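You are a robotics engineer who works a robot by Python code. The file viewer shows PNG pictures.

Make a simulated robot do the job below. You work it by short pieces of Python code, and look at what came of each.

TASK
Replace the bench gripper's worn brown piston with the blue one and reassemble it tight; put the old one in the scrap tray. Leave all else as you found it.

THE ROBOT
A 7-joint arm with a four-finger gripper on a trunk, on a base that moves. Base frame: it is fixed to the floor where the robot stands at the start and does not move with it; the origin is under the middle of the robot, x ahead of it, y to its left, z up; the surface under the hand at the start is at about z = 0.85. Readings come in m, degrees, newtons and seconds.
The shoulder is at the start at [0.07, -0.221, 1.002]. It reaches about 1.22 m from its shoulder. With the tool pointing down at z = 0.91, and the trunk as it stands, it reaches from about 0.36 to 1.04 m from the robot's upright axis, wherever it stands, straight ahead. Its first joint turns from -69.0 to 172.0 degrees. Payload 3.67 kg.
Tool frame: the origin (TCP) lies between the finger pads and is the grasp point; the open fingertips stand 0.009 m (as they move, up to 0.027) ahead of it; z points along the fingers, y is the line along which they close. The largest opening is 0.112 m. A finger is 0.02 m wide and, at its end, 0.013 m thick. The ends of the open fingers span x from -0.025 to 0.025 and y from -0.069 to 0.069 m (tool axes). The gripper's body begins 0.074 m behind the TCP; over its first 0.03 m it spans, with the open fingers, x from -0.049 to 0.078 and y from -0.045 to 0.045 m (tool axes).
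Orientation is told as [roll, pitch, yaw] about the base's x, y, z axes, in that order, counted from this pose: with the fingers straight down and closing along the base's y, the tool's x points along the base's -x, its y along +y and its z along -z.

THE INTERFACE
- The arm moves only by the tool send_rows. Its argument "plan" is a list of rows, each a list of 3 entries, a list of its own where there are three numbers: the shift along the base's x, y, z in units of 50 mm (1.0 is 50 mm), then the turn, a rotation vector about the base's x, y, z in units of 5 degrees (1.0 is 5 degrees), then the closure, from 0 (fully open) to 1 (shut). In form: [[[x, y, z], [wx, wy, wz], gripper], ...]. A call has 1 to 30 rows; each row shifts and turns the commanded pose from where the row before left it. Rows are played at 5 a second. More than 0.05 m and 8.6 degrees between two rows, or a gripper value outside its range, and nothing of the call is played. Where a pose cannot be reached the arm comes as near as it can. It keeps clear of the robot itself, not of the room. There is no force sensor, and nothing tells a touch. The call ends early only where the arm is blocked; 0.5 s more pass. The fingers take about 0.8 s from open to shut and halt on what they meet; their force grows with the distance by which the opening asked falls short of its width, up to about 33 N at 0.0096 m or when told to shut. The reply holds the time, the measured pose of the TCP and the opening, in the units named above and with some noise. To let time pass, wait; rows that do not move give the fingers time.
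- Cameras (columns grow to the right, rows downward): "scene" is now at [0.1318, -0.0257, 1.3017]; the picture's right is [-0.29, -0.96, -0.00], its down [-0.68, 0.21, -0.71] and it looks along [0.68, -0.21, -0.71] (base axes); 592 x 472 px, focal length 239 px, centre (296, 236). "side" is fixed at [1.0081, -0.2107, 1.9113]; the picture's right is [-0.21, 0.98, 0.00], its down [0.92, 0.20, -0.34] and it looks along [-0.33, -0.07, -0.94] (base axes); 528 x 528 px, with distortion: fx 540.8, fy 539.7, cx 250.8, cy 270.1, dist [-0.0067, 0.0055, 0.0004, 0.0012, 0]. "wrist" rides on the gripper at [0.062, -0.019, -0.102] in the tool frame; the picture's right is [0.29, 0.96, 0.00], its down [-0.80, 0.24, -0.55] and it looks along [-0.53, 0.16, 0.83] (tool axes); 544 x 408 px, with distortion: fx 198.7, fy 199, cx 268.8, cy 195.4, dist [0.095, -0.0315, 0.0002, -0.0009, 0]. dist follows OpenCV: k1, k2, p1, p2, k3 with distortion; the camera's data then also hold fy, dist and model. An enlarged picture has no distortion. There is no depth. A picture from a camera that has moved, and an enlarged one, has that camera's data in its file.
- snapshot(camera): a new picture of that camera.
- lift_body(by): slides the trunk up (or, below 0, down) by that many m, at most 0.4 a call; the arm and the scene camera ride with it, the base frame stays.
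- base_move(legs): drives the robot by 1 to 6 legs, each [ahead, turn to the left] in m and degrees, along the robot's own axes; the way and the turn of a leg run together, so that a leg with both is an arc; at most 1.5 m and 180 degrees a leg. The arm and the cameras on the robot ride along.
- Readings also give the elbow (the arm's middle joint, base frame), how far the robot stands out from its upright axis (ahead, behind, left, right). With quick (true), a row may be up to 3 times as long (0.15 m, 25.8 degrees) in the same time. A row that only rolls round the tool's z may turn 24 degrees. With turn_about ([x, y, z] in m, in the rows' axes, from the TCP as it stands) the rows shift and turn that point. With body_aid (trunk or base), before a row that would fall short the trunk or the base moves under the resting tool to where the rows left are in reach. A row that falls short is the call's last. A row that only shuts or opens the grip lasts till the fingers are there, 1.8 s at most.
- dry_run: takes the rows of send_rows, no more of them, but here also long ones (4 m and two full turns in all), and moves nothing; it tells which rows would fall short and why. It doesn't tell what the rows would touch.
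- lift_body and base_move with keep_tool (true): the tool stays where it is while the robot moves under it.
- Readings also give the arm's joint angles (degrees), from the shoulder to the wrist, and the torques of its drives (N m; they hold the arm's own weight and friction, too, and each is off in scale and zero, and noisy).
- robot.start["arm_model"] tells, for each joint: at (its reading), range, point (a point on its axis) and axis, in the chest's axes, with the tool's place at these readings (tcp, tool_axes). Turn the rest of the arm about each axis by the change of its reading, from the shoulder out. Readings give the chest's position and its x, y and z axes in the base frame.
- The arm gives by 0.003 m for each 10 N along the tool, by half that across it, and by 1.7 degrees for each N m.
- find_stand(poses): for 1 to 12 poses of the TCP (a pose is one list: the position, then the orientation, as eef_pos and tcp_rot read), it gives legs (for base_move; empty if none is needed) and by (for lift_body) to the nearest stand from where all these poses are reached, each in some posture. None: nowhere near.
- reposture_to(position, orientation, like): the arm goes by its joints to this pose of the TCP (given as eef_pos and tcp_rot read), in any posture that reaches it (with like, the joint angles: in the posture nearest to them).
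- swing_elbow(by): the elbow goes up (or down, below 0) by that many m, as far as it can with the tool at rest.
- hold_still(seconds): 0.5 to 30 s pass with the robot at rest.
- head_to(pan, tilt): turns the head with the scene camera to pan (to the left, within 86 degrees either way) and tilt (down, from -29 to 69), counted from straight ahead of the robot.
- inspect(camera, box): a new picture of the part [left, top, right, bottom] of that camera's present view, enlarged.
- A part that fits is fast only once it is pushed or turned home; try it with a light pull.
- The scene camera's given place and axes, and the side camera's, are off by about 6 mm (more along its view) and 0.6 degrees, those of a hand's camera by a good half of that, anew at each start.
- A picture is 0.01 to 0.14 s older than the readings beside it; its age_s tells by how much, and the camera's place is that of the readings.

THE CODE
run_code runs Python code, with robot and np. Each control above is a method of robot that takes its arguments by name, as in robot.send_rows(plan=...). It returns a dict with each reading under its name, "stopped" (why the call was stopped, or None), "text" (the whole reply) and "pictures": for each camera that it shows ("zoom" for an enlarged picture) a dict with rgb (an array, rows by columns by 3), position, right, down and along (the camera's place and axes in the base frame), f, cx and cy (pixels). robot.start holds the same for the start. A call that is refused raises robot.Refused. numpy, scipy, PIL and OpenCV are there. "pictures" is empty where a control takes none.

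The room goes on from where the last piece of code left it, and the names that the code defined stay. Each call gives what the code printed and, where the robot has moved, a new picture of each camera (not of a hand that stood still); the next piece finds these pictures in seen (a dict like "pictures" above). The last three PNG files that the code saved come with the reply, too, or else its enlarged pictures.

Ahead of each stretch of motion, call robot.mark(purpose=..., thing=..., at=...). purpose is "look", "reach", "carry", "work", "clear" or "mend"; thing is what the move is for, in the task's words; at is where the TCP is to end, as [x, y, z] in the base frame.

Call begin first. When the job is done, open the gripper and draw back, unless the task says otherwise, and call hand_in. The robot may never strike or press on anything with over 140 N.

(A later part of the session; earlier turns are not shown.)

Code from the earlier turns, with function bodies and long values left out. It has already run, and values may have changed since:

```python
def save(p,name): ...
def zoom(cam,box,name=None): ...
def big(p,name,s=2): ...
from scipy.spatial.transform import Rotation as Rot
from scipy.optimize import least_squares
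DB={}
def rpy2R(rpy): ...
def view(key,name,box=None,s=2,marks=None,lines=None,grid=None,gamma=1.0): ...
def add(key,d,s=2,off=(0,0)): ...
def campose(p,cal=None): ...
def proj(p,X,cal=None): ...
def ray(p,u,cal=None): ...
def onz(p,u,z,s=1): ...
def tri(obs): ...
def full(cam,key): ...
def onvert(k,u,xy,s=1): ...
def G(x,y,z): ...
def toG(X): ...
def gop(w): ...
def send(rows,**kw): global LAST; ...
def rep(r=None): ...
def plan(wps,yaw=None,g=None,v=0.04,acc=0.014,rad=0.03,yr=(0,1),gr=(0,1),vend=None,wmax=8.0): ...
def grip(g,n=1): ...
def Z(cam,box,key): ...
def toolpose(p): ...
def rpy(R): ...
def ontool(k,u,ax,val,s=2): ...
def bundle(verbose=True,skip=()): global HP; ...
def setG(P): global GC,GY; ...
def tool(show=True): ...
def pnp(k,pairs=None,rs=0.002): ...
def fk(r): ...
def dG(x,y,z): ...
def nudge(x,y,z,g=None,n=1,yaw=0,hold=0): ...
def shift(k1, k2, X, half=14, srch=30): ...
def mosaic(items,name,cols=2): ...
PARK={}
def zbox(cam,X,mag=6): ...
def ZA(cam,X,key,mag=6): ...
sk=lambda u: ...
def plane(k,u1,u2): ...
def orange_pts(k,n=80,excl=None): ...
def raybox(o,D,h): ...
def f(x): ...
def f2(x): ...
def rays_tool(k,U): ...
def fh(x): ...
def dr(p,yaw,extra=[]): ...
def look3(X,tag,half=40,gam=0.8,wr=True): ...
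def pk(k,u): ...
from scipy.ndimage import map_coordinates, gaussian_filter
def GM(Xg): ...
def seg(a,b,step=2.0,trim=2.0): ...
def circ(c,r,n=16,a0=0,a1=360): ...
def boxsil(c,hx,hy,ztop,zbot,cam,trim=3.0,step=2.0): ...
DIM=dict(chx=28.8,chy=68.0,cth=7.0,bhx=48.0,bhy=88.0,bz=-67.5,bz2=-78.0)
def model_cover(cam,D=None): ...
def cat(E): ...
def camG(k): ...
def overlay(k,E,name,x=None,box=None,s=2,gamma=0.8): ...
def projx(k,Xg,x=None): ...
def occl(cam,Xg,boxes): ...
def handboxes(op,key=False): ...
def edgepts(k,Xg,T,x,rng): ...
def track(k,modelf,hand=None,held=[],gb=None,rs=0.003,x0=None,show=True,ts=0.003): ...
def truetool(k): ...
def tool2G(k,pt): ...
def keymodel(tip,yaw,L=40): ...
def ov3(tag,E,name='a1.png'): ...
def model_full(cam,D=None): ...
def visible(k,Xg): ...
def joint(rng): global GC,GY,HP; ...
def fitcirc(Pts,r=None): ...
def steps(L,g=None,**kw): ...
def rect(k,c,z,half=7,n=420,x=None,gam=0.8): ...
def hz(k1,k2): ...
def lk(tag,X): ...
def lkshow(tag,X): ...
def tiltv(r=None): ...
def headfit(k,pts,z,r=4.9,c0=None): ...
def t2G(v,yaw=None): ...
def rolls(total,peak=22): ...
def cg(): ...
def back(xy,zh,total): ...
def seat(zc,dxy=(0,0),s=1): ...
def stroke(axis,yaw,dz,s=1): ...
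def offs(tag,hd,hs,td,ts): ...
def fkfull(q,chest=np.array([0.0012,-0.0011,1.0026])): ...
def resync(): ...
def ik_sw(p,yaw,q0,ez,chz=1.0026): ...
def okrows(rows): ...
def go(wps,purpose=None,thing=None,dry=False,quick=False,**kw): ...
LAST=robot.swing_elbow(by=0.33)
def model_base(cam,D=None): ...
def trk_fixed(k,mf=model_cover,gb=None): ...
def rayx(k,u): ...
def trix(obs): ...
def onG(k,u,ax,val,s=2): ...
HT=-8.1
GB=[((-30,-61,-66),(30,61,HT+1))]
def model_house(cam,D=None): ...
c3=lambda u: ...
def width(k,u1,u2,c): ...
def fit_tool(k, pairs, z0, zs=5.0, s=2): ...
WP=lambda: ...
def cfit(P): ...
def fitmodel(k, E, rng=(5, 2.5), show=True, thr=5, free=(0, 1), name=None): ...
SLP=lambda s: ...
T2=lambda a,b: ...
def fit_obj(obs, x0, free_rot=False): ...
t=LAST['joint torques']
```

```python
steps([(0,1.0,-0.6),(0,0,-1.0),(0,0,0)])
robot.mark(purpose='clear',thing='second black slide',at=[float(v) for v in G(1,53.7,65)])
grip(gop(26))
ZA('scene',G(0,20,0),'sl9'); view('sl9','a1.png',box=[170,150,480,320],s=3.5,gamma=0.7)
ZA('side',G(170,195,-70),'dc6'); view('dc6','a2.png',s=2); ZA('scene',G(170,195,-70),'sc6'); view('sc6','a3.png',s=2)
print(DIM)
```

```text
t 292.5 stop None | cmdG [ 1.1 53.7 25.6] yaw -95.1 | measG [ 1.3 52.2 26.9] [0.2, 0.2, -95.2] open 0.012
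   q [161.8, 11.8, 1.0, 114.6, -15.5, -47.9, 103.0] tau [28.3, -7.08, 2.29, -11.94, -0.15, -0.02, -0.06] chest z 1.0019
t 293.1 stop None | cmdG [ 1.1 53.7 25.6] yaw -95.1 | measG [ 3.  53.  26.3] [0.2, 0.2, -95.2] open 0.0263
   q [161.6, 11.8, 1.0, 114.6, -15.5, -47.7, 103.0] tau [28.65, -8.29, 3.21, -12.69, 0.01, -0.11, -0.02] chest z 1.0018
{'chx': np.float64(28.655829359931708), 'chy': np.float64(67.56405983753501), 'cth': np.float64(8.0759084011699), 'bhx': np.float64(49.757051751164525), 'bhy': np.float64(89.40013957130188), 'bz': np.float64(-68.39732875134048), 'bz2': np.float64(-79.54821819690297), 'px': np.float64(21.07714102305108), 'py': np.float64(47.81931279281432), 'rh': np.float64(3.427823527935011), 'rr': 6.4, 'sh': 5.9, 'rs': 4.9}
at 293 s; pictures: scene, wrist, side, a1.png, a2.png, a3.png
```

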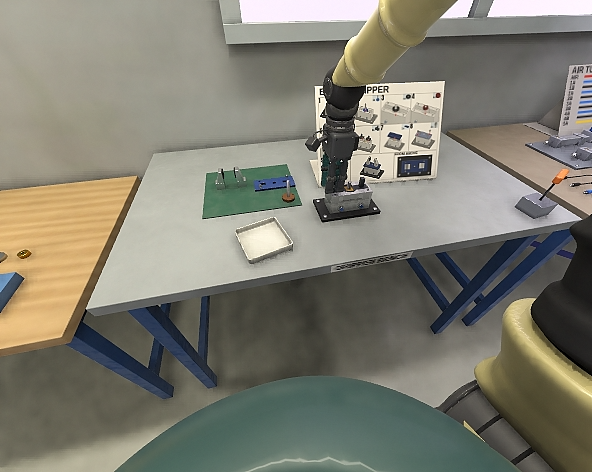

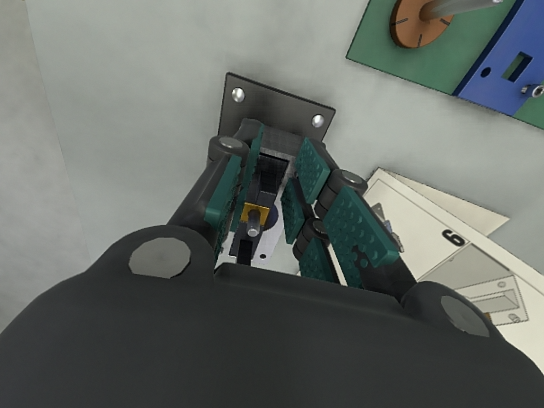

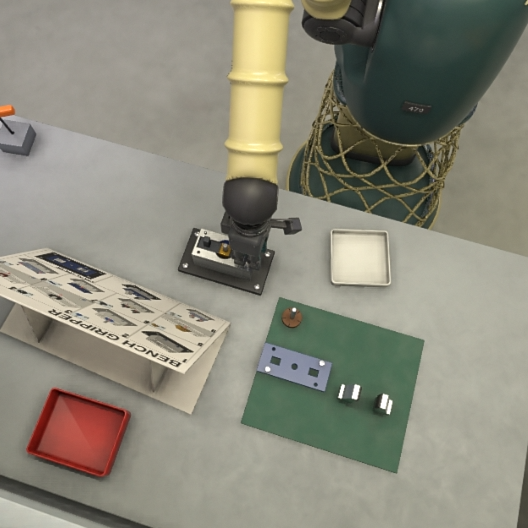

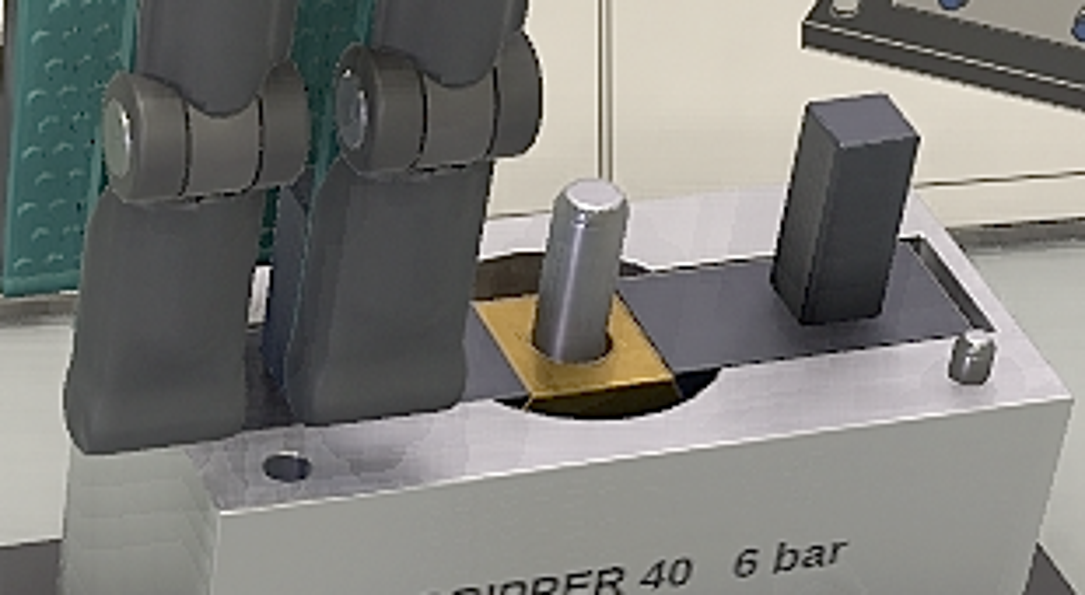

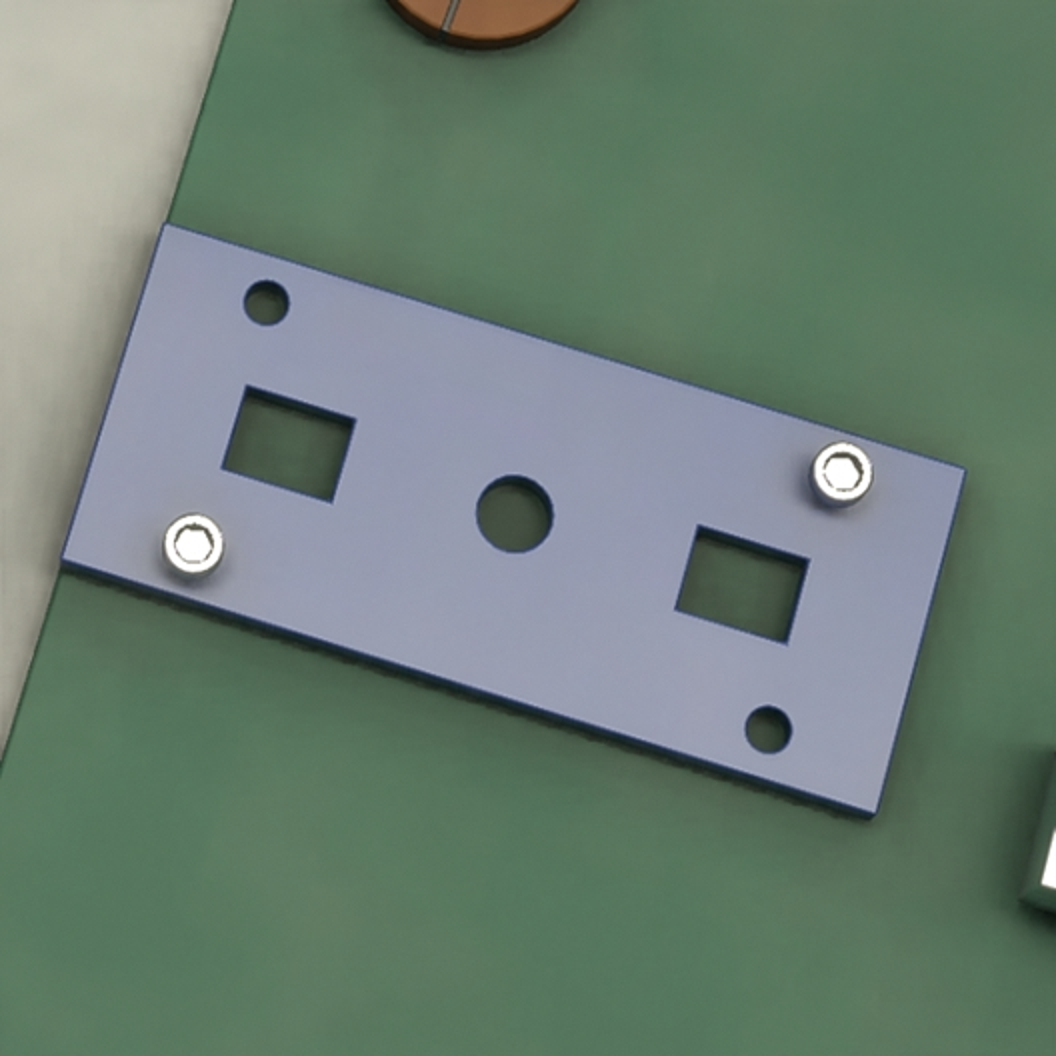

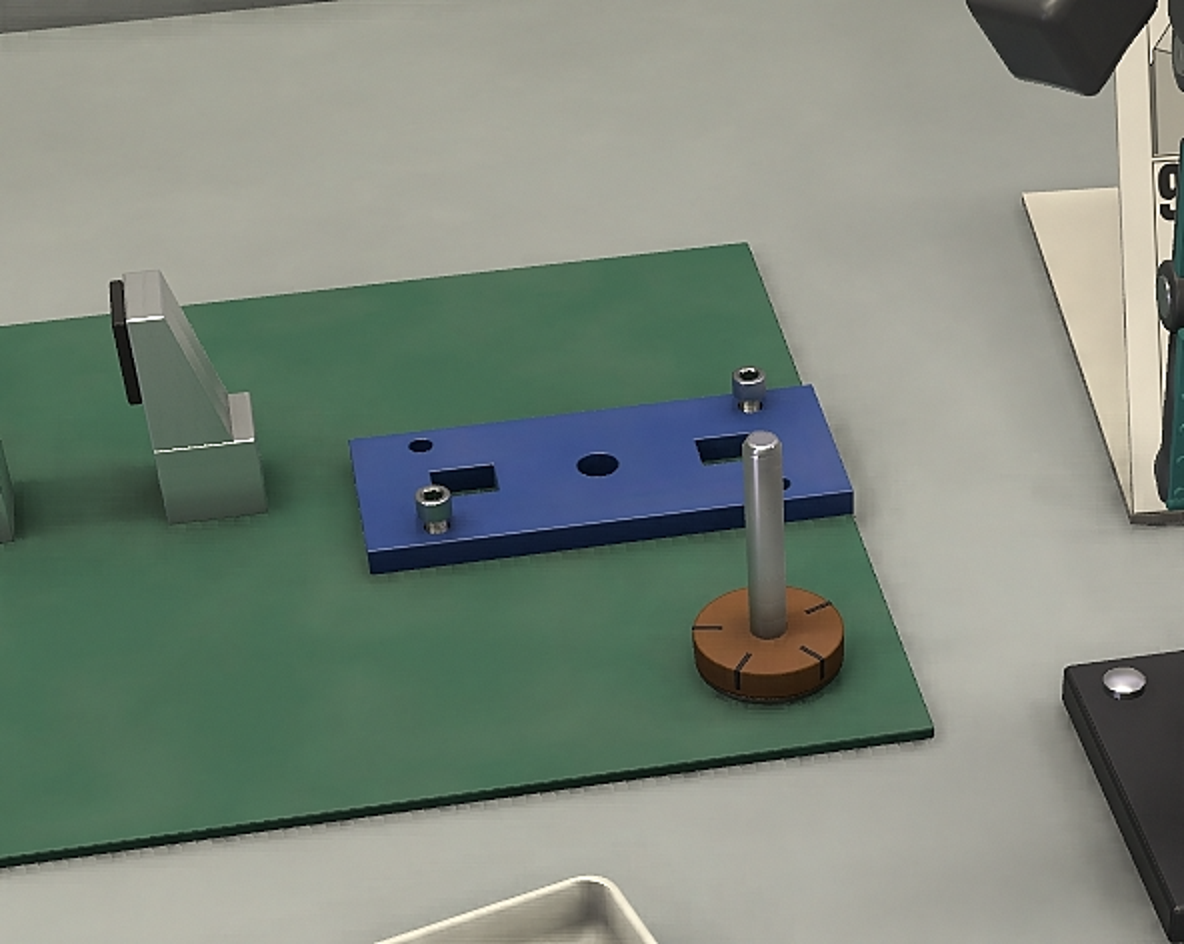

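```python
cx_,cy_=28.66,67.56
ob=[('dc6',(165/2,223/2),(-cx_,-cy_,0)),('dc6',(967/2,468/2),(-cx_,cy_,0)),('dc6',(877/2,813/2),(cx_,cy_,0)),('dc6',(62/2,558/2),(cx_,-cy_,0)),('dc6',(514.5/2,513.5/2),(0,0,0)),
    ('sc6',(853/2,490/2),(-cx_,-cy_,0)),('sc6',(368/2,551/2),(-cx_,cy_,0)),('sc6',(349/2,440/2),(cx_,cy_,0)),('sc6',(811/2,385/2),(cx_,-cy_,0)),('sc6',(598/2,464/2),(0,0,0))]
v=fit_obj(ob,(170,193,-68))
print([np.round(onG('dc6',u,2,v[2])-v[:3],2) for u in [(245,385),(357,418),(333,503),(221,469),(697,525),(810,559),(787,645),(675,610),(266.5,302),(768,729)]])
for k in ('wc3','wc4','wc5'): print(k,toG(DB[k]['cmd']['p']),DB[k]['cmd']['yaw'],DB[k]['meas'][2],DB[k]['f'])
mosaic([('wc3',None,1,0.7),('wc4',None,1,0.7),('wc5',None,1,0.7)],'a1.png')
print(toG(PARK['cover']))
```

```text
pos [169.19 192.57 -67.38] yaw,rx,ry [-0.05 -0.   -0.  ] rms 0.93
[array([ -7.  , -47.52,   0.  ]), array([ -7.22, -28.77,   0.  ]), array([  7.06, -28.65,   0.  ]), array([  7.15, -47.36,   0.  ]), array([-6.84, 28.06,  0.  ]), array([-6.95, 46.75,  0.  ]), array([ 7.34, 46.73,  0.  ]), array([ 7.27, 28.23,  0.  ]), array([-21.  , -48.01,   0.  ]), array([21.01, 47.23,  0.  ])]
wc3 [ 0.1  0.3 19.7] -95.08183504180994 0.0578 371.9
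wc4 [ 0.1  0.3 29.7] -95.08183504180994 0.0578 371.9
wc5 [170. 195. -50.] -95.08183504180994 0.0578 371.9
[170.  195.  -49.3]
at 293 s; pictures: a1.png
```

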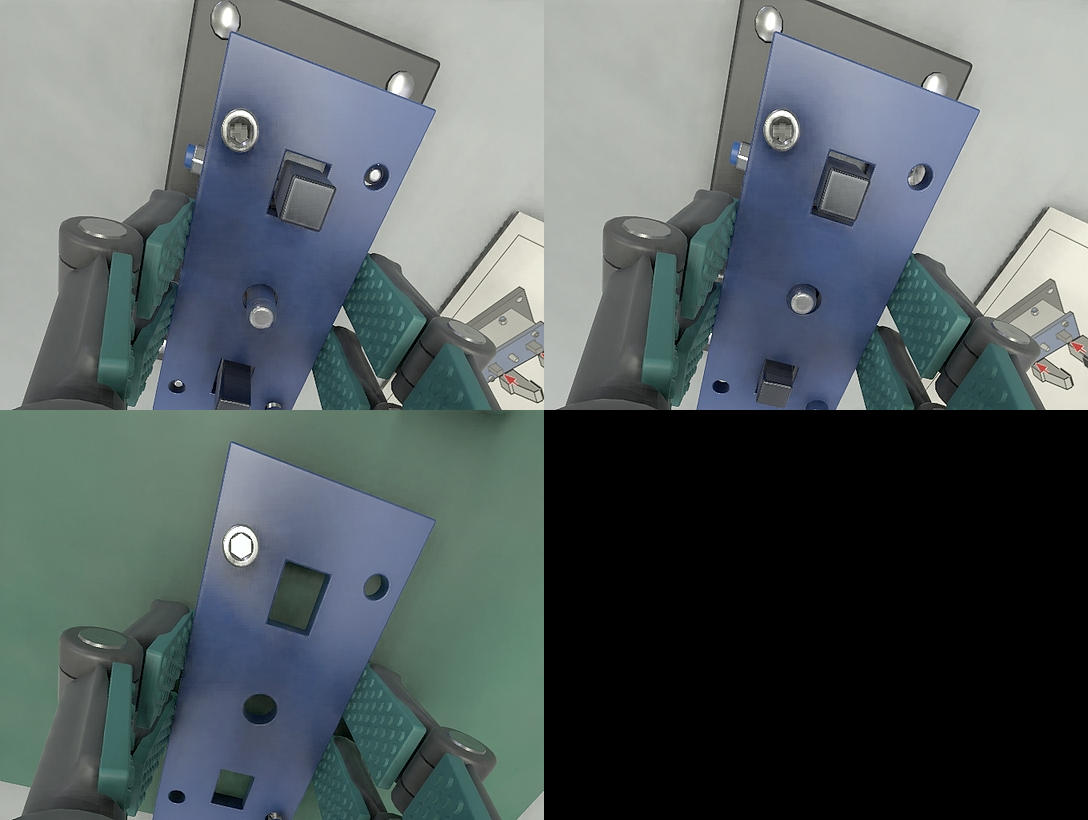

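```python
go([G(1.1,53.7,66),G(169.8,195.2,48),G(169.8,195.2,-44)],'reach','blue cover',v=0.04,acc=0.012,rad=0.022,g=gop(72),gr=(0.15,0.7))
Z('wrist',[170,0,390,230],'wc7'); view('wc7','a1.png',s=2,gamma=0.7)
ZA('side',G(0,0,0),'dc7'); view('dc7','a2.png',s=2,gamma=0.7); ZA('scene',G(0,0,0),'sc7'); view('sc7','a3.png',s=2,gamma=0.7)
```

```text
t 296.0 stop None | cmdG [169.8 195.2 -44. ] yaw -95.1 | measG [169.8 194.  -42.6] [0.0, -0.3, -95.2] open 0.072
   q [140.0, 2.6, 10.0, 89.4, -11.0, -51.9, 108.2] tau [42.26, 1.37, 2.09, -13.07, 0.02, 0.0, -0.02] chest z 1.0017
at 296 s; pictures: scene, wrist, side, a1.png, a2.png, a3.png
```

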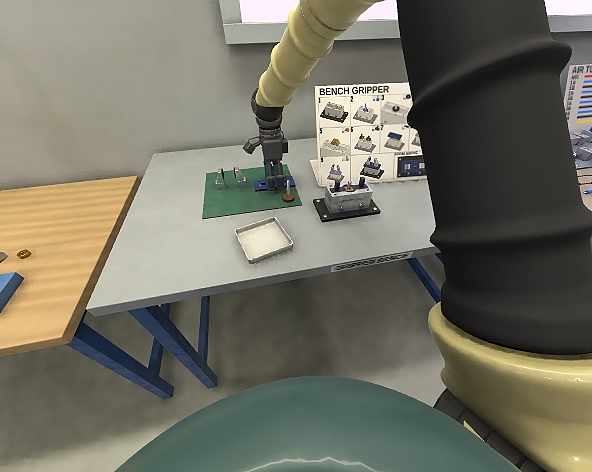

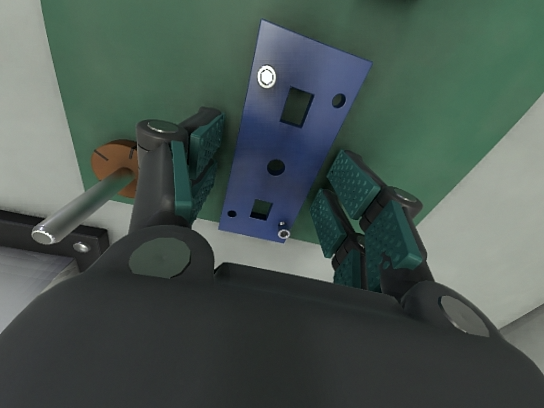

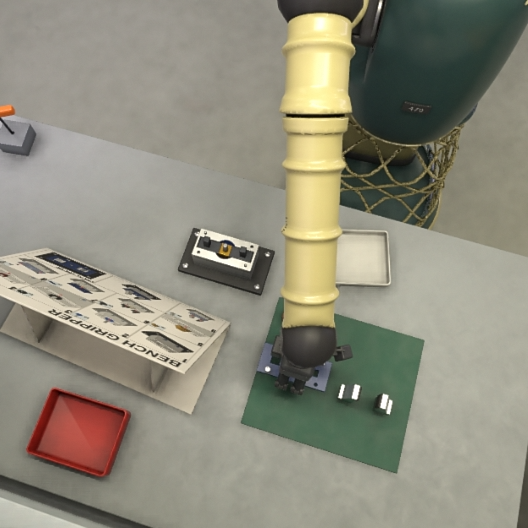

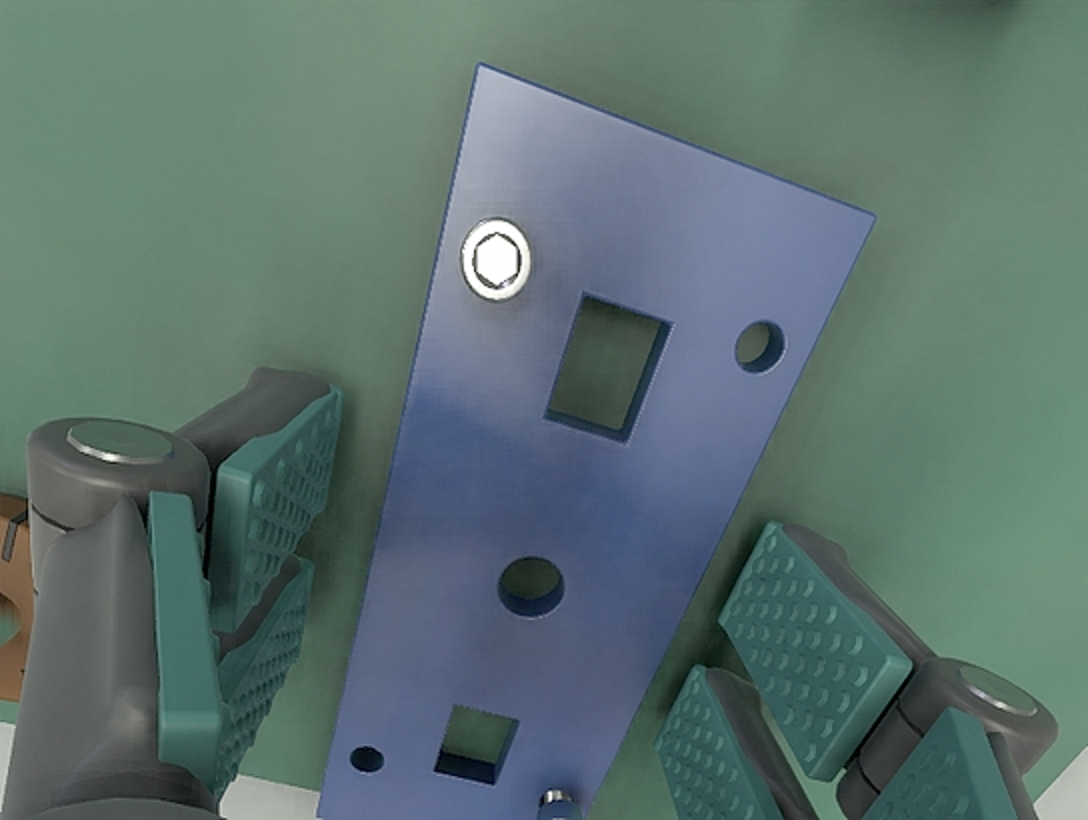

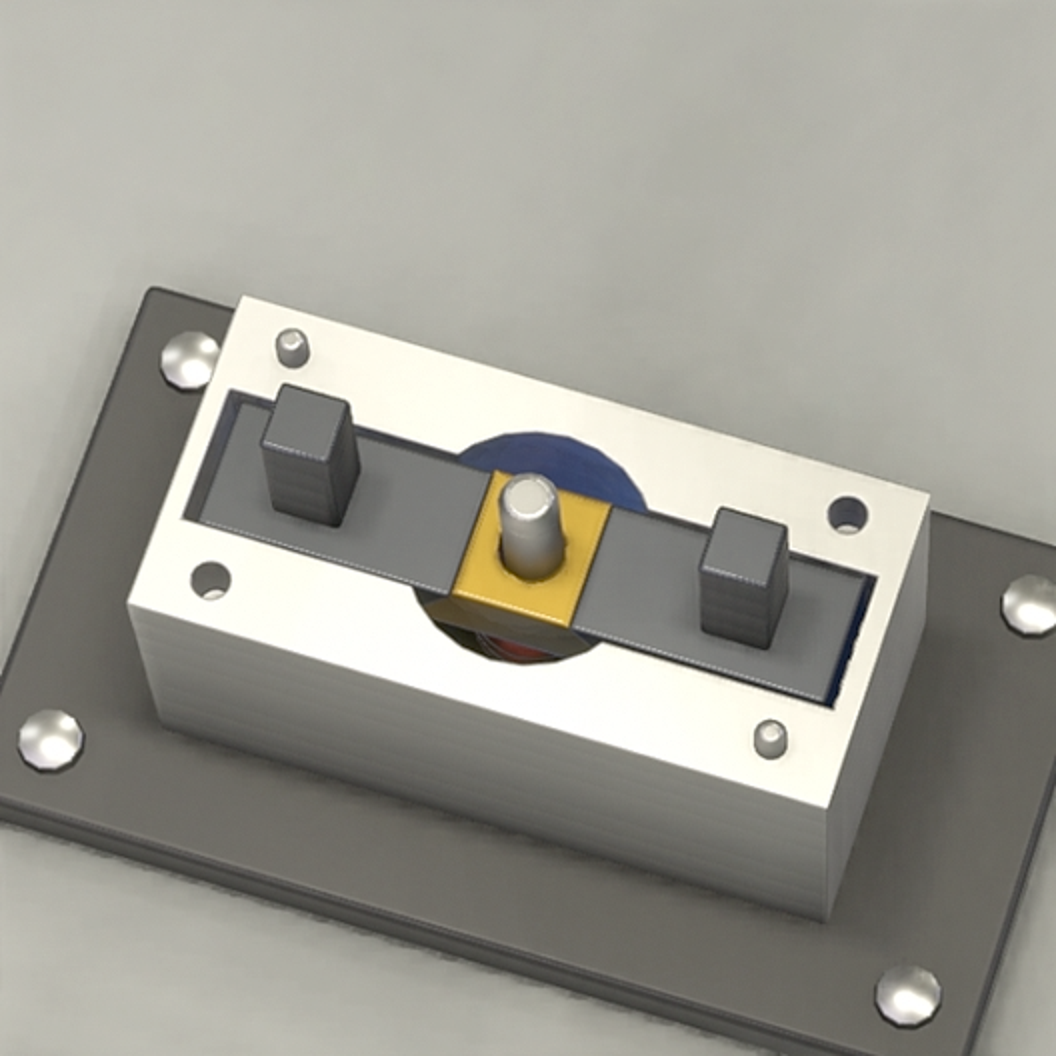

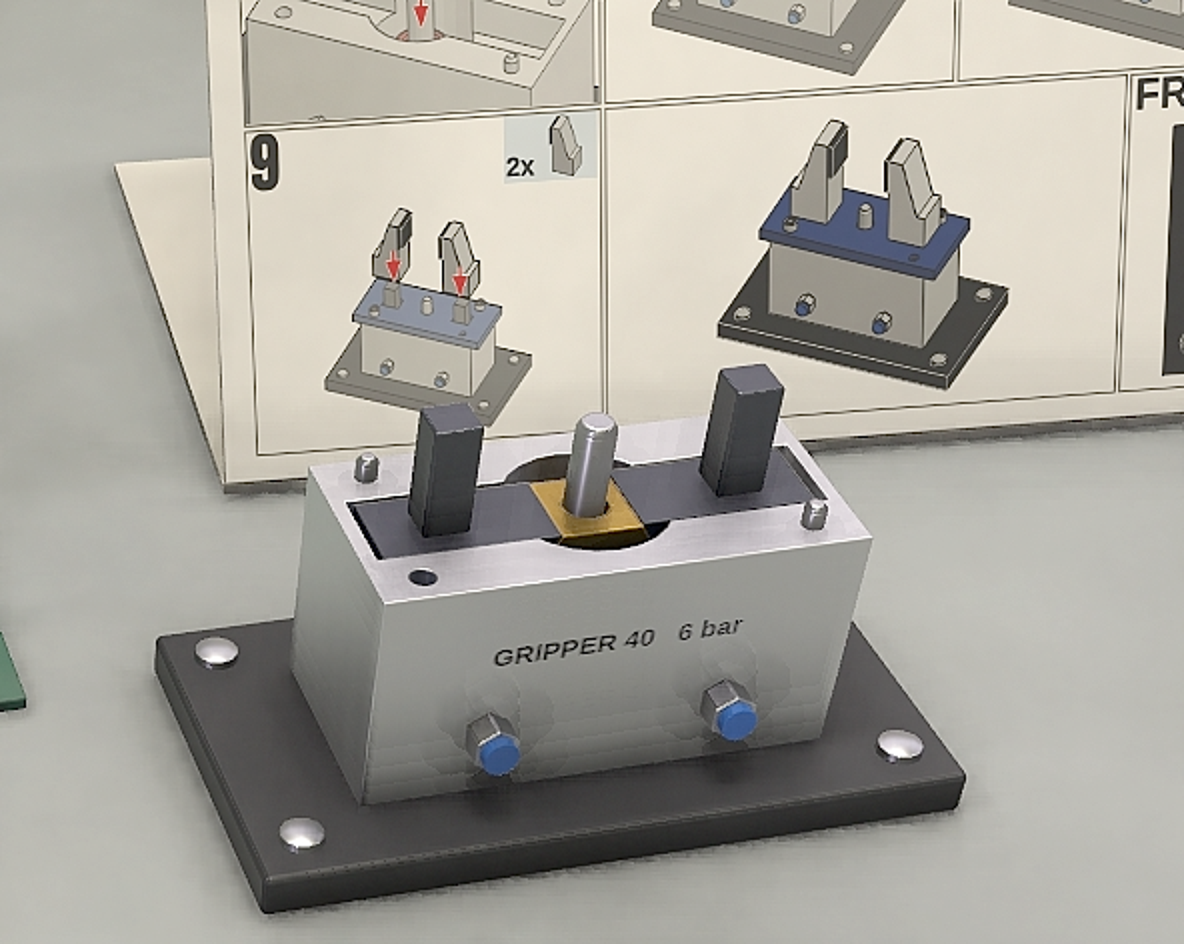

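```python
def cover_top():
    E=[]
    for s in(-1,1):
        E+=[seg((s*28.5,-67.4,-0.1),(s*28.5,67.4,-0.1),2,2),seg((-28.5,s*67.4,-0.1),(28.5,s*67.4,-0.1),2,2)]
        E+=[seg((-7.1,s*28.45,0),(7.1,s*28.45,0),1.5,1.5),seg((-7.1,s*47.1,0),(7.1,s*47.1,0),1.5,1.5)]
        for t in(-1,1): E+=[seg((t*7.1,s*28.45,0),(t*7.1,s*47.1,0),1.5,1.5)]
        E+=[circ((s*21.08,s*47.82,0),3.7,14)]
    E+=[circ((0,0,0),6.4,20)]
    return E
def o2t(v,Q):
    Q=Rot.from_rotvec(v[3:]).apply(np.atleast_2d(Q)); return np.stack([v[0]+Q[:,1],v[1]+Q[:,0],v[2]-Q[:,2]],1)
def fit_held(k,E,v0,rng=(6,3,1.5),rs=0.01,name=None,mask=None):
    p=DB[k]; o,Rt=toolpose(k); Xg,T=cat(E); v=np.array(v0,float)
    if mask is not None: mm=mask(Xg); Xg,T=Xg[mm],T[mm]
    if 'sm' not in p: p['sm']=gaussian_filter(np.asarray(p['rgb']).astype(float),(0.7,0.7,0))
    P=lambda v,Q:proj(k,o+o2t(v,Q)@Rt.T/1000); H,W=p['sm'].shape[:2]
    for rg in rng:
        u=P(v,Xg); t=P(v,Xg+0.3*T)-u; t/=np.linalg.norm(t,axis=1)[:,None]; n=np.stack([-t[:,1],t[:,0]],1); s=np.arange(-rg-1,rg+1.01,0.25); prof=0
        for oo in(-1,0,1):
            Q=u[:,None]+s[None,:,None]*n[:,None]+oo*t[:,None]
            prof=prof+np.stack([map_coordinates(p['sm'][...,c],[Q[...,1]-0.5,Q[...,0]-0.5],order=1,mode='nearest') for c in range(3)],-1)/3
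        g=np.linalg.norm(prof[:,4:]-prof[:,:-4],axis=-1); ss=s[2:-2]; ins=(u[:,0]>4)&(u[:,0]<W-4)&(u[:,1]>4)&(u[:,1]<H-4)
        j=g.argmax(1); good=ins&(g.max(1)>4)&(j>0)&(j<g.shape[1]-1); j=np.clip(j,1,g.shape[1]-2); i=np.arange(len(g))
        d=ss[j]+0.125*(g[i,j-1]-g[i,j+1])/(g[i,j-1]-2*g[i,j]+g[i,j+1]-1e-9); tgt=(u+d[:,None]*n)[good]; nn=n[good]; XX=Xg[good]
        f=lambda v:np.r_[((P(v,XX)-tgt)*nn).sum(1)*0.7,v[3:5]/rs]
        r=least_squares(f,v,x_scale=[1,1,1,.01,.01,.01],loss='soft_l1',f_scale=0.5); v=r.x
    print(k,'in tool',np.round(v[:3],2),'rot(G-like)',np.round(np.degrees(v[3:]),2),good.sum(),'/',len(good),'med',np.round(np.median(np.abs(r.fun[:-2]))/0.7,2))
    if name: view(k,name,s=2,gamma=0.7,lines=[[tuple(u) for u in P(v,e[0])] for e in E])
    return v
x0=fit_tool('wc7',[((479,62),(-28.6,67.5,0)),((877,216),(28.6,67.5,0)),((531,586),(0,0,0)),((366,759),(-21.08,-47.82,0)),((760,346),(21.08,47.82,0))],24)
v7=fit_held('wc7',cover_top(),[x0[0],x0[1],x0[2],0,0,x0[3]],rng=(3,1.5),name='a1.png')
vref=fit_held('wc3',cover_top(),[0.3,0,18.4,0,0,0],name='a2.png'); vref5=fit_held('wc5',cover_top(),[0.3,0,18.4,0,0,0])
for k in('dc7','sc7'): trk_fixed(k,model_house,GB)
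T2=lambda a,b: np.round(trix([('dc7',np.array(a)/2),('sc7',np.array(b)/2)]),2)
print('postR',T2((307,421),(752,376)),'postL',T2((743,546),(451,418)),'rod',T2((528,495),(596,421)))
```

```text
wc7 origin in tool [ 1.82  1.42 22.01] yaw 0.04 rms 0.25
wc7 in tool [ 1.67  1.45 21.99] rot(G-like) [-0.13 -0.48  0.08] 274 / 310 med 0.2
wc3 in tool [ 0.67 -0.4  17.73] rot(G-like) [-0.39 -0.93 -0.01] 234 / 310 med 0.46
wc5 in tool [ 0.65 -0.38 18.13] rot(G-like) [-0.4  -0.51  0.04] 265 / 310 med 0.27
dc7 [-0.06  0.04  0.02] [ 0. -0.  0.] 387 391 0.24
sc7 [-0.09 -0.08  0.01] [ 0.  0. -0.] 393 429 0.29
postR [  0.35 -36.21  20.42] postL [-0.   36.84 19.65] rod [-0.24  0.8  14.02]
at 296 s; pictures: a1.png, a2.png
```

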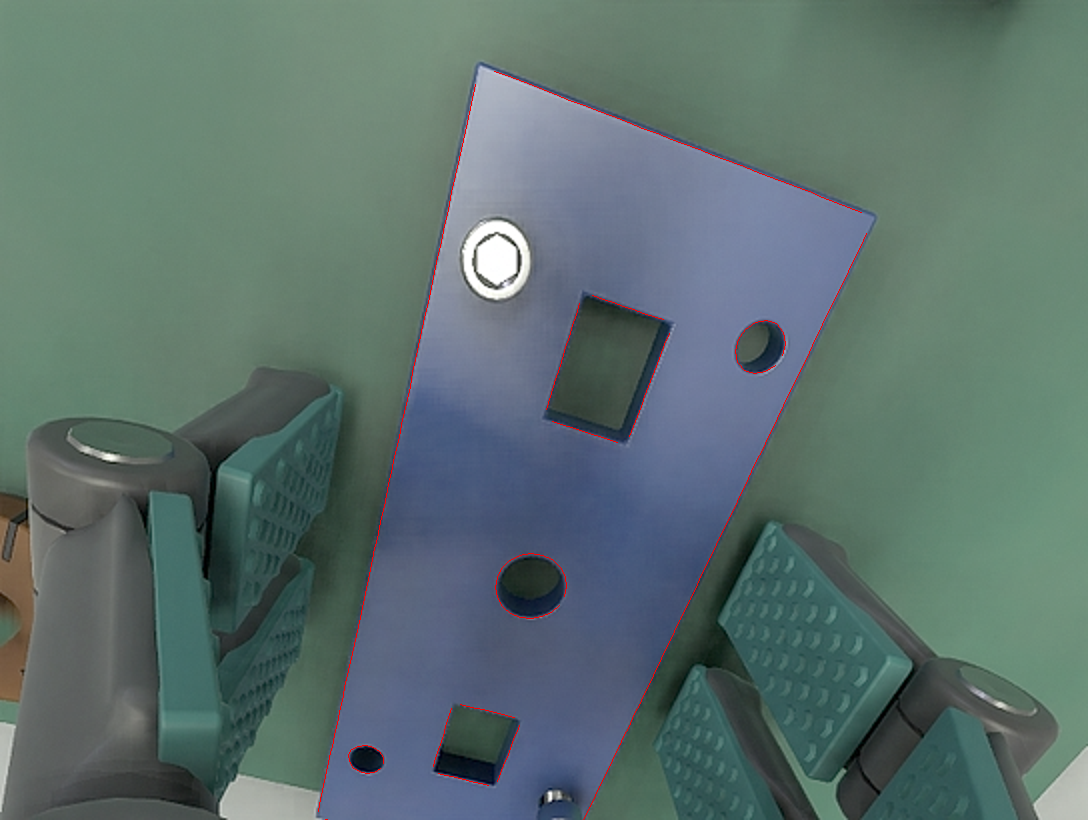

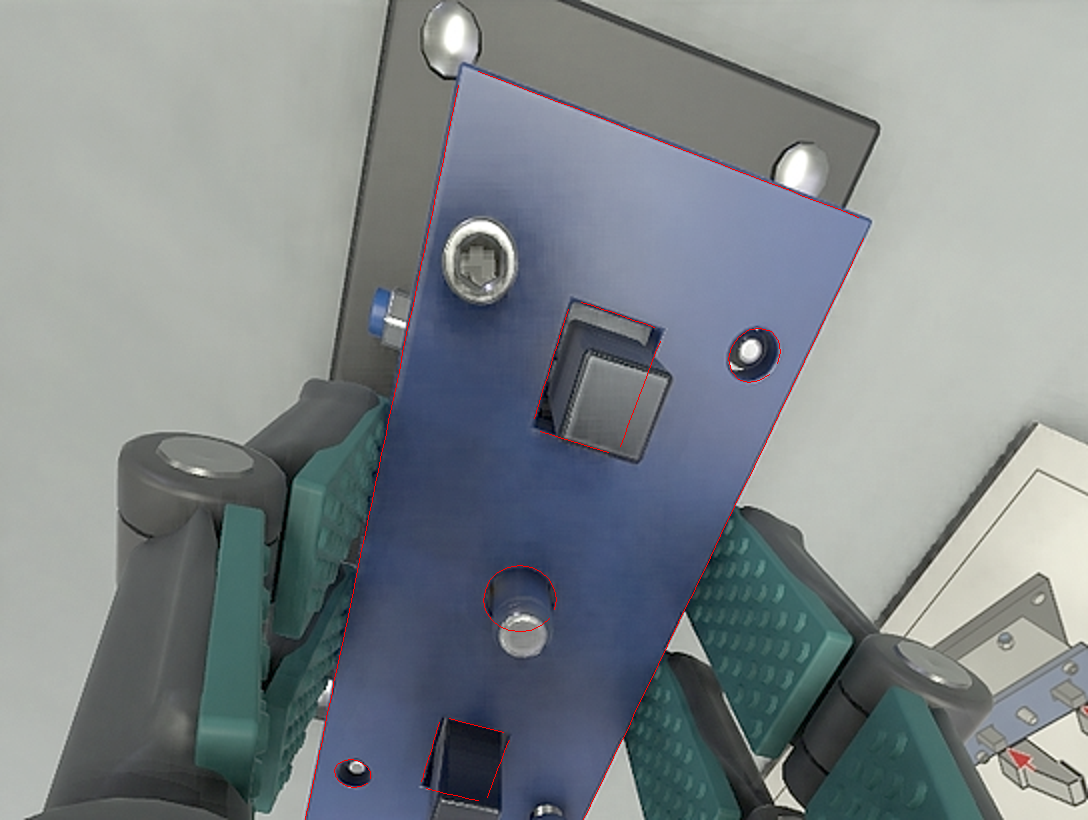

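```python
steps([(1.2,0.8,-2),(0.6,0.4,-1.9)],g=gop(68))
grip(gop(46))
Z('wrist',[170,0,390,230],'wc8'); v8=fit_held('wc8',cover_top(),vref5)
if 0.054<LAST['opening']<0.061:
    c=cg()
    go([G(c[0],c[1],40),G(100,115,66),G(0.4,1.8,66),G(0.4,1.8,51)],'carry','blue cover',v=0.03,acc=0.009,rad=0.025)
    Z('wrist',[170,0,390,230],'wc9'); v9=fit_held('wc9',cover_top(),v8,name='a1.png')
    ZA('side',G(0,0,10),'dc9'); view('dc9','a2.png',s=2,gamma=0.7); ZA('scene',G(0,0,0),'sc9'); view('sc9','a3.png',s=2,gamma=0.7)
```

```text
t 296.8 stop None | cmdG [171.6 196.4 -47.9] yaw -95.1 | measG [172.7 194.9 -47.6] [0.0, -0.3, -95.2] open 0.0681
   q [139.5, 2.4, 10.0, 88.9, -11.0, -51.8, 108.1] tau [42.89, 1.73, 2.18, -13.55, -0.03, -0.02, -0.04] chest z 1.0017
t 297.3 stop None | cmdG [171.6 196.4 -47.9] yaw -95.1 | measG [172.6 194.7 -47.1] [0.0, -0.3, -95.2] open 0.0581
   q [139.5, 2.4, 10.0, 89.0, -11.0, -51.8, 108.1] tau [42.42, 1.89, 1.9, -13.3, -0.12, 0.28, 0.05] chest z 1.0018
wc8 in tool [ 0.2  -0.4  19.55] rot(G-like) [-0.06 -0.31  0.03] 264 / 310 med 0.28
t 300.8 stop None | cmdG [ 0.4  1.8 51. ] yaw -95.1 | measG [ 2.9 -0.3 51.2] [0.0, -0.2, -95.2] open 0.0581
   q [164.2, 15.1, -2.4, 113.0, -18.1, -51.5, 100.1] tau [28.04, -11.18, 4.07, -13.64, 0.02, -0.07, -0.06] chest z 1.0021
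wc9 in tool [ 0.24 -0.43 19.25] rot(G-like) [ 0.04 -1.07 -0.02] 257 / 310 med 0.48
at 301 s; pictures: scene, wrist, side, a1.png, a2.png, a3.png
```

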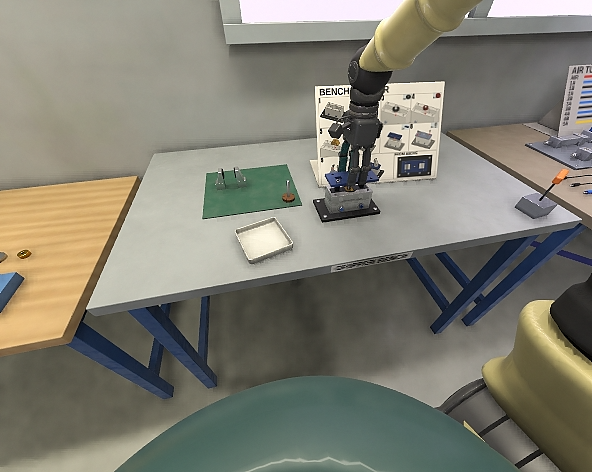

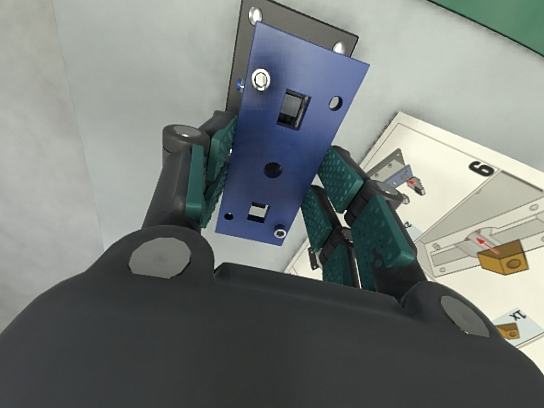

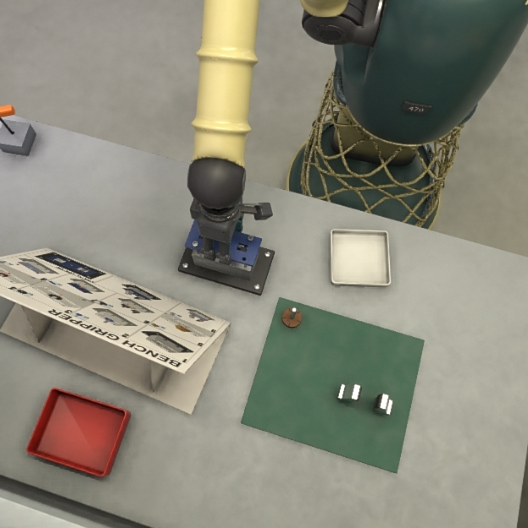

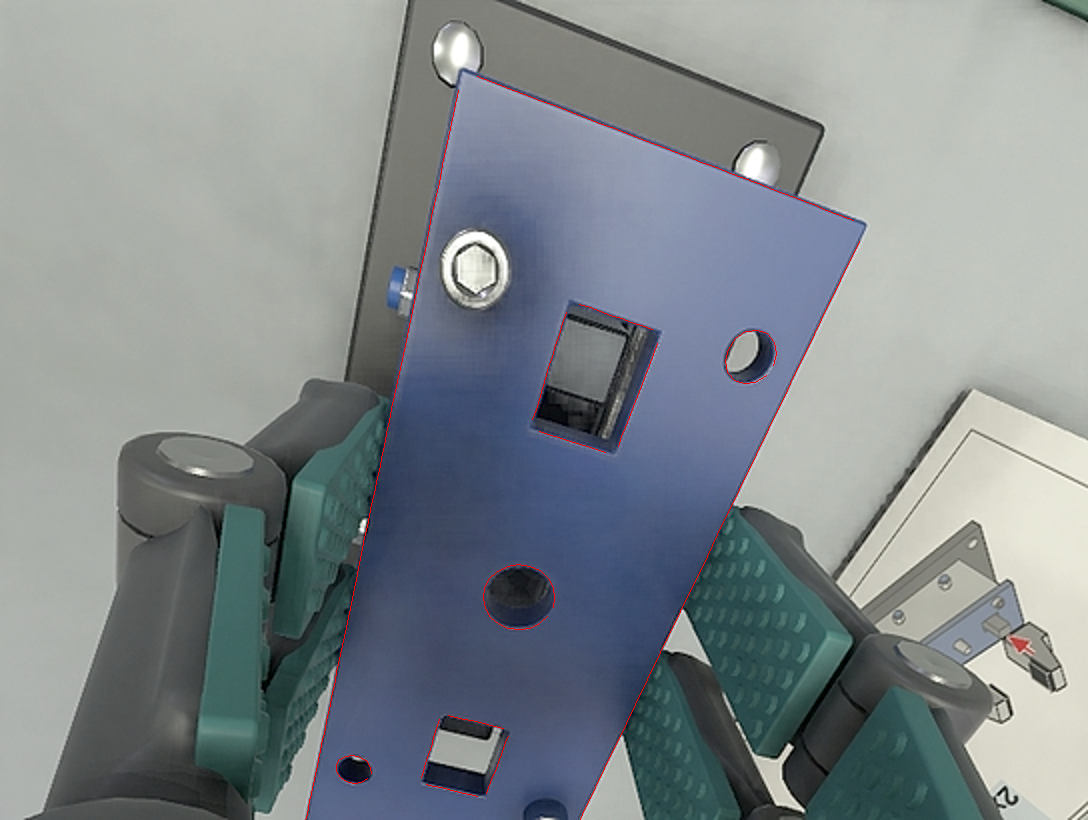

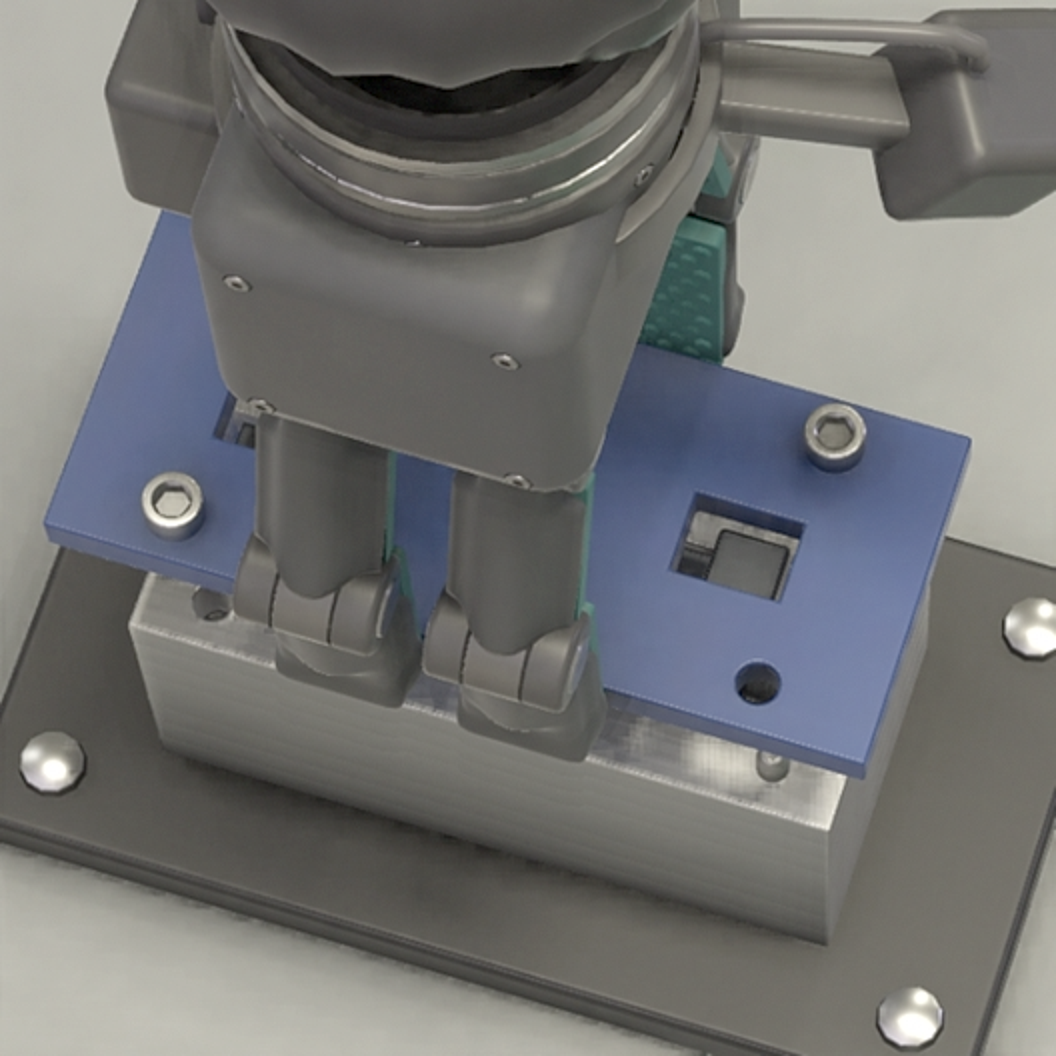

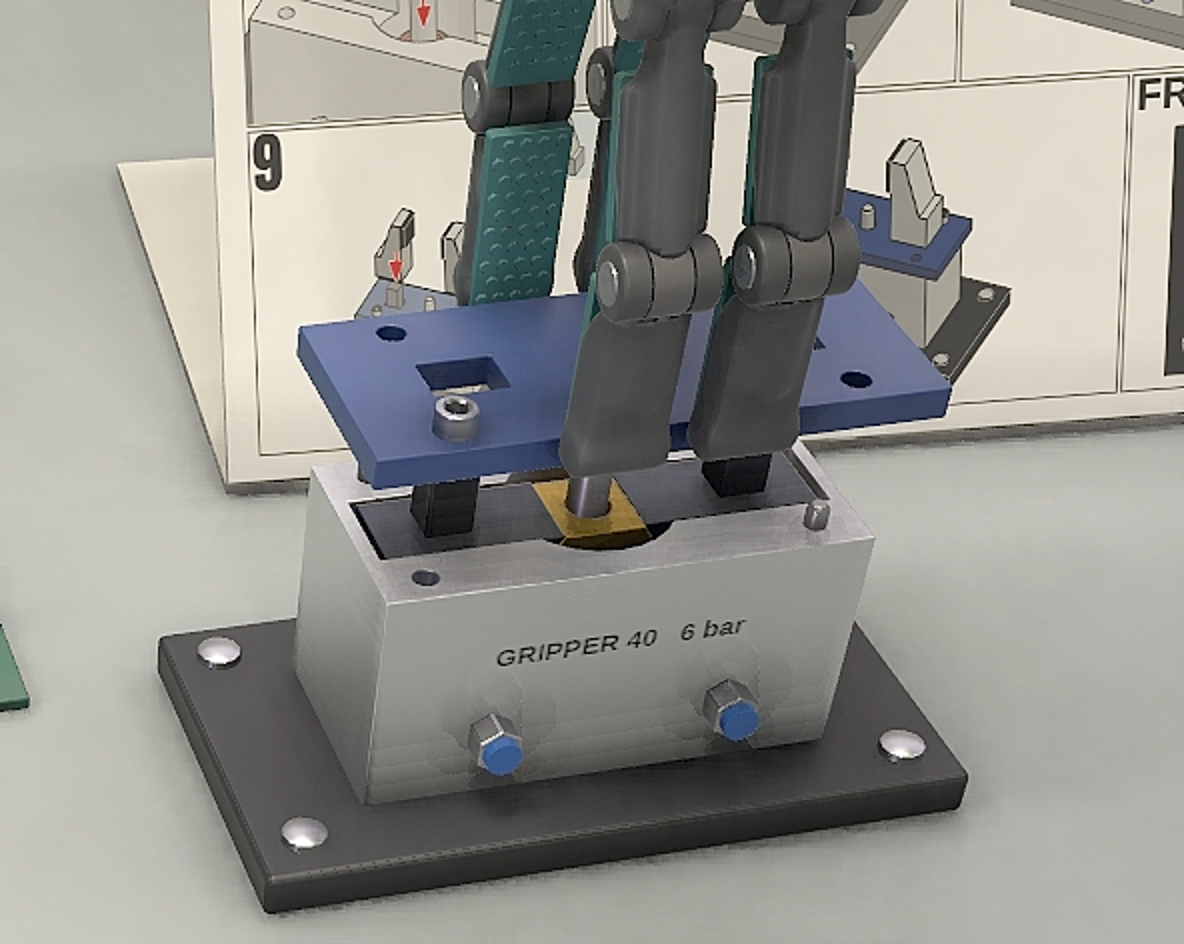

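```python
def model_low(cam):
    return model_base(cam)
def covpose(kd,ks,picks_d,picks_s,z0):
    for k in(kd,ks): trk_fixed(k,model_base,GB+[((-30,-69,z0-9),(30,69,z0+1))])
    ob=[(kd,np.array(u)/2,q) for u,q in picks_d]+[(ks,np.array(u)/2,q) for u,q in picks_s]
    fit_obj(ob,(0,0,z0)); return fit_obj(ob,(0,0,z0),True)
cx_,cy_=28.6,67.5
v=covpose('dc9','sc9',[((971,438),(-cx_,cy_,0)),((864,762),(cx_,cy_,0)),((45,523),(cx_,-cy_,0)),((758,683),(21.08,47.82,0))],
   [((299,327),(cx_,cy_,0)),((376,461),(-cx_,cy_,0)),((951,387),(-cx_,-cy_,0)),((391,333),(21.08,47.82,0)),((856,380),(-21.08,-47.82,0))],31)
x=track('wc9',model_base,handboxes(58),gb=GB,held=[((-69,-30,18),(69,30,28))])
print([np.round(tool2G('wc9',o2t(v8,q)[0]),2) for q in [(0,0,0),(21.08,47.82,0),(-21.08,-47.82,0)]])
```

```text
dc9 [0.74 0.11 0.31] [0. 0. 0.] 96 98 0.18
sc9 [-0.18  0.34  0.  ] [ 0. -0. -0.] 175 175 0.1
pos [ 1.08 -2.17 29.58] yaw,rx,ry [-0.04  0.   -0.  ] rms 0.32
pos [ 1.09 -2.17 29.57] yaw,rx,ry [-0.03  0.05 -0.05] rms 0.31
wc9 tool G [ 0.89 -2.42 50.23] rpy [ -0.06  -0.09 -95.19] -cmd [ 0.49 -4.22 -0.77] n 75 / 78 med res 0.06
[array([ 0.47, -2.25, 30.69]), array([21.62, 45.54, 30.65]), array([-20.68, -50.04,  30.73])]
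at 301 s; pictures: none, as the robot has not moved
```

```python
robot.mark(purpose='carry',thing='blue cover',at=[float(v) for v in G(-0.1,4.0,20)])
steps([(-0.5,2.2,-0.5),(0,0,-2),(0,0,-3),(0,0,-3.5)])
t=LAST['joint torques']
if t[0]>25.5 and t[3]<-12:
    steps([(0,0,-3.5),(0,0,-5),(0,0,-4)])
Z('wrist',[170,0,390,230],'wc10'); view('wc10','a1.png',s=2,gamma=0.7)
x=track('wc10',model_base,handboxes(58),gb=GB,held=[((-69,-30,18),(69,30,28))])
print([np.round(tool2G('wc10',o2t(v8,q)[0]),2) for q in [(0,0,0),(21.08,47.82,0),(-21.08,-47.82,0)]])
ZA('side',G(0,0,10),'dc10'); view('dc10','a2.png',s=2,gamma=0.7); ZA('scene',G(0,0,0),'sc10'); view('sc10','a3.png',s=2,gamma=0.7)
```

```text
t 301.8 stop None | cmdG [-0.1  4.  42. ] yaw -95.1 | measG [ 1.3  3.  42.1] [0.1, -0.2, -95.3] open 0.0581
   q [163.6, 14.8, -2.3, 113.5, -17.9, -50.3, 100.3] tau [28.53, -10.93, 3.71, -12.99, -0.05, -0.01, -0.08] chest z 1.0021
t 302.7 stop None | cmdG [-0.1  4.  29.5] yaw -95.1 | measG [ 2.7  3.7 30.3] [0.1, -0.3, -95.3] open 0.0581
   q [162.7, 14.7, -2.5, 114.0, -18.0, -49.0, 100.3] tau [29.17, -11.15, 4.08, -12.91, 0.05, 0.1, -0.01] chest z 1.0021
wc10 tool G [ 0.44  2.45 30.66] rpy [ -0.06  -0.01 -95.23] -cmd [ 0.54 -1.55  1.16] n 73 / 77 med res 0.08
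[array([ 0.02,  2.65, 11.11]), array([21.2 , 50.43, 11.14]), array([-21.16, -45.13,  11.08])]
at 303 s; pictures: scene, wrist, side, a1.png, a2.png, a3.png
```

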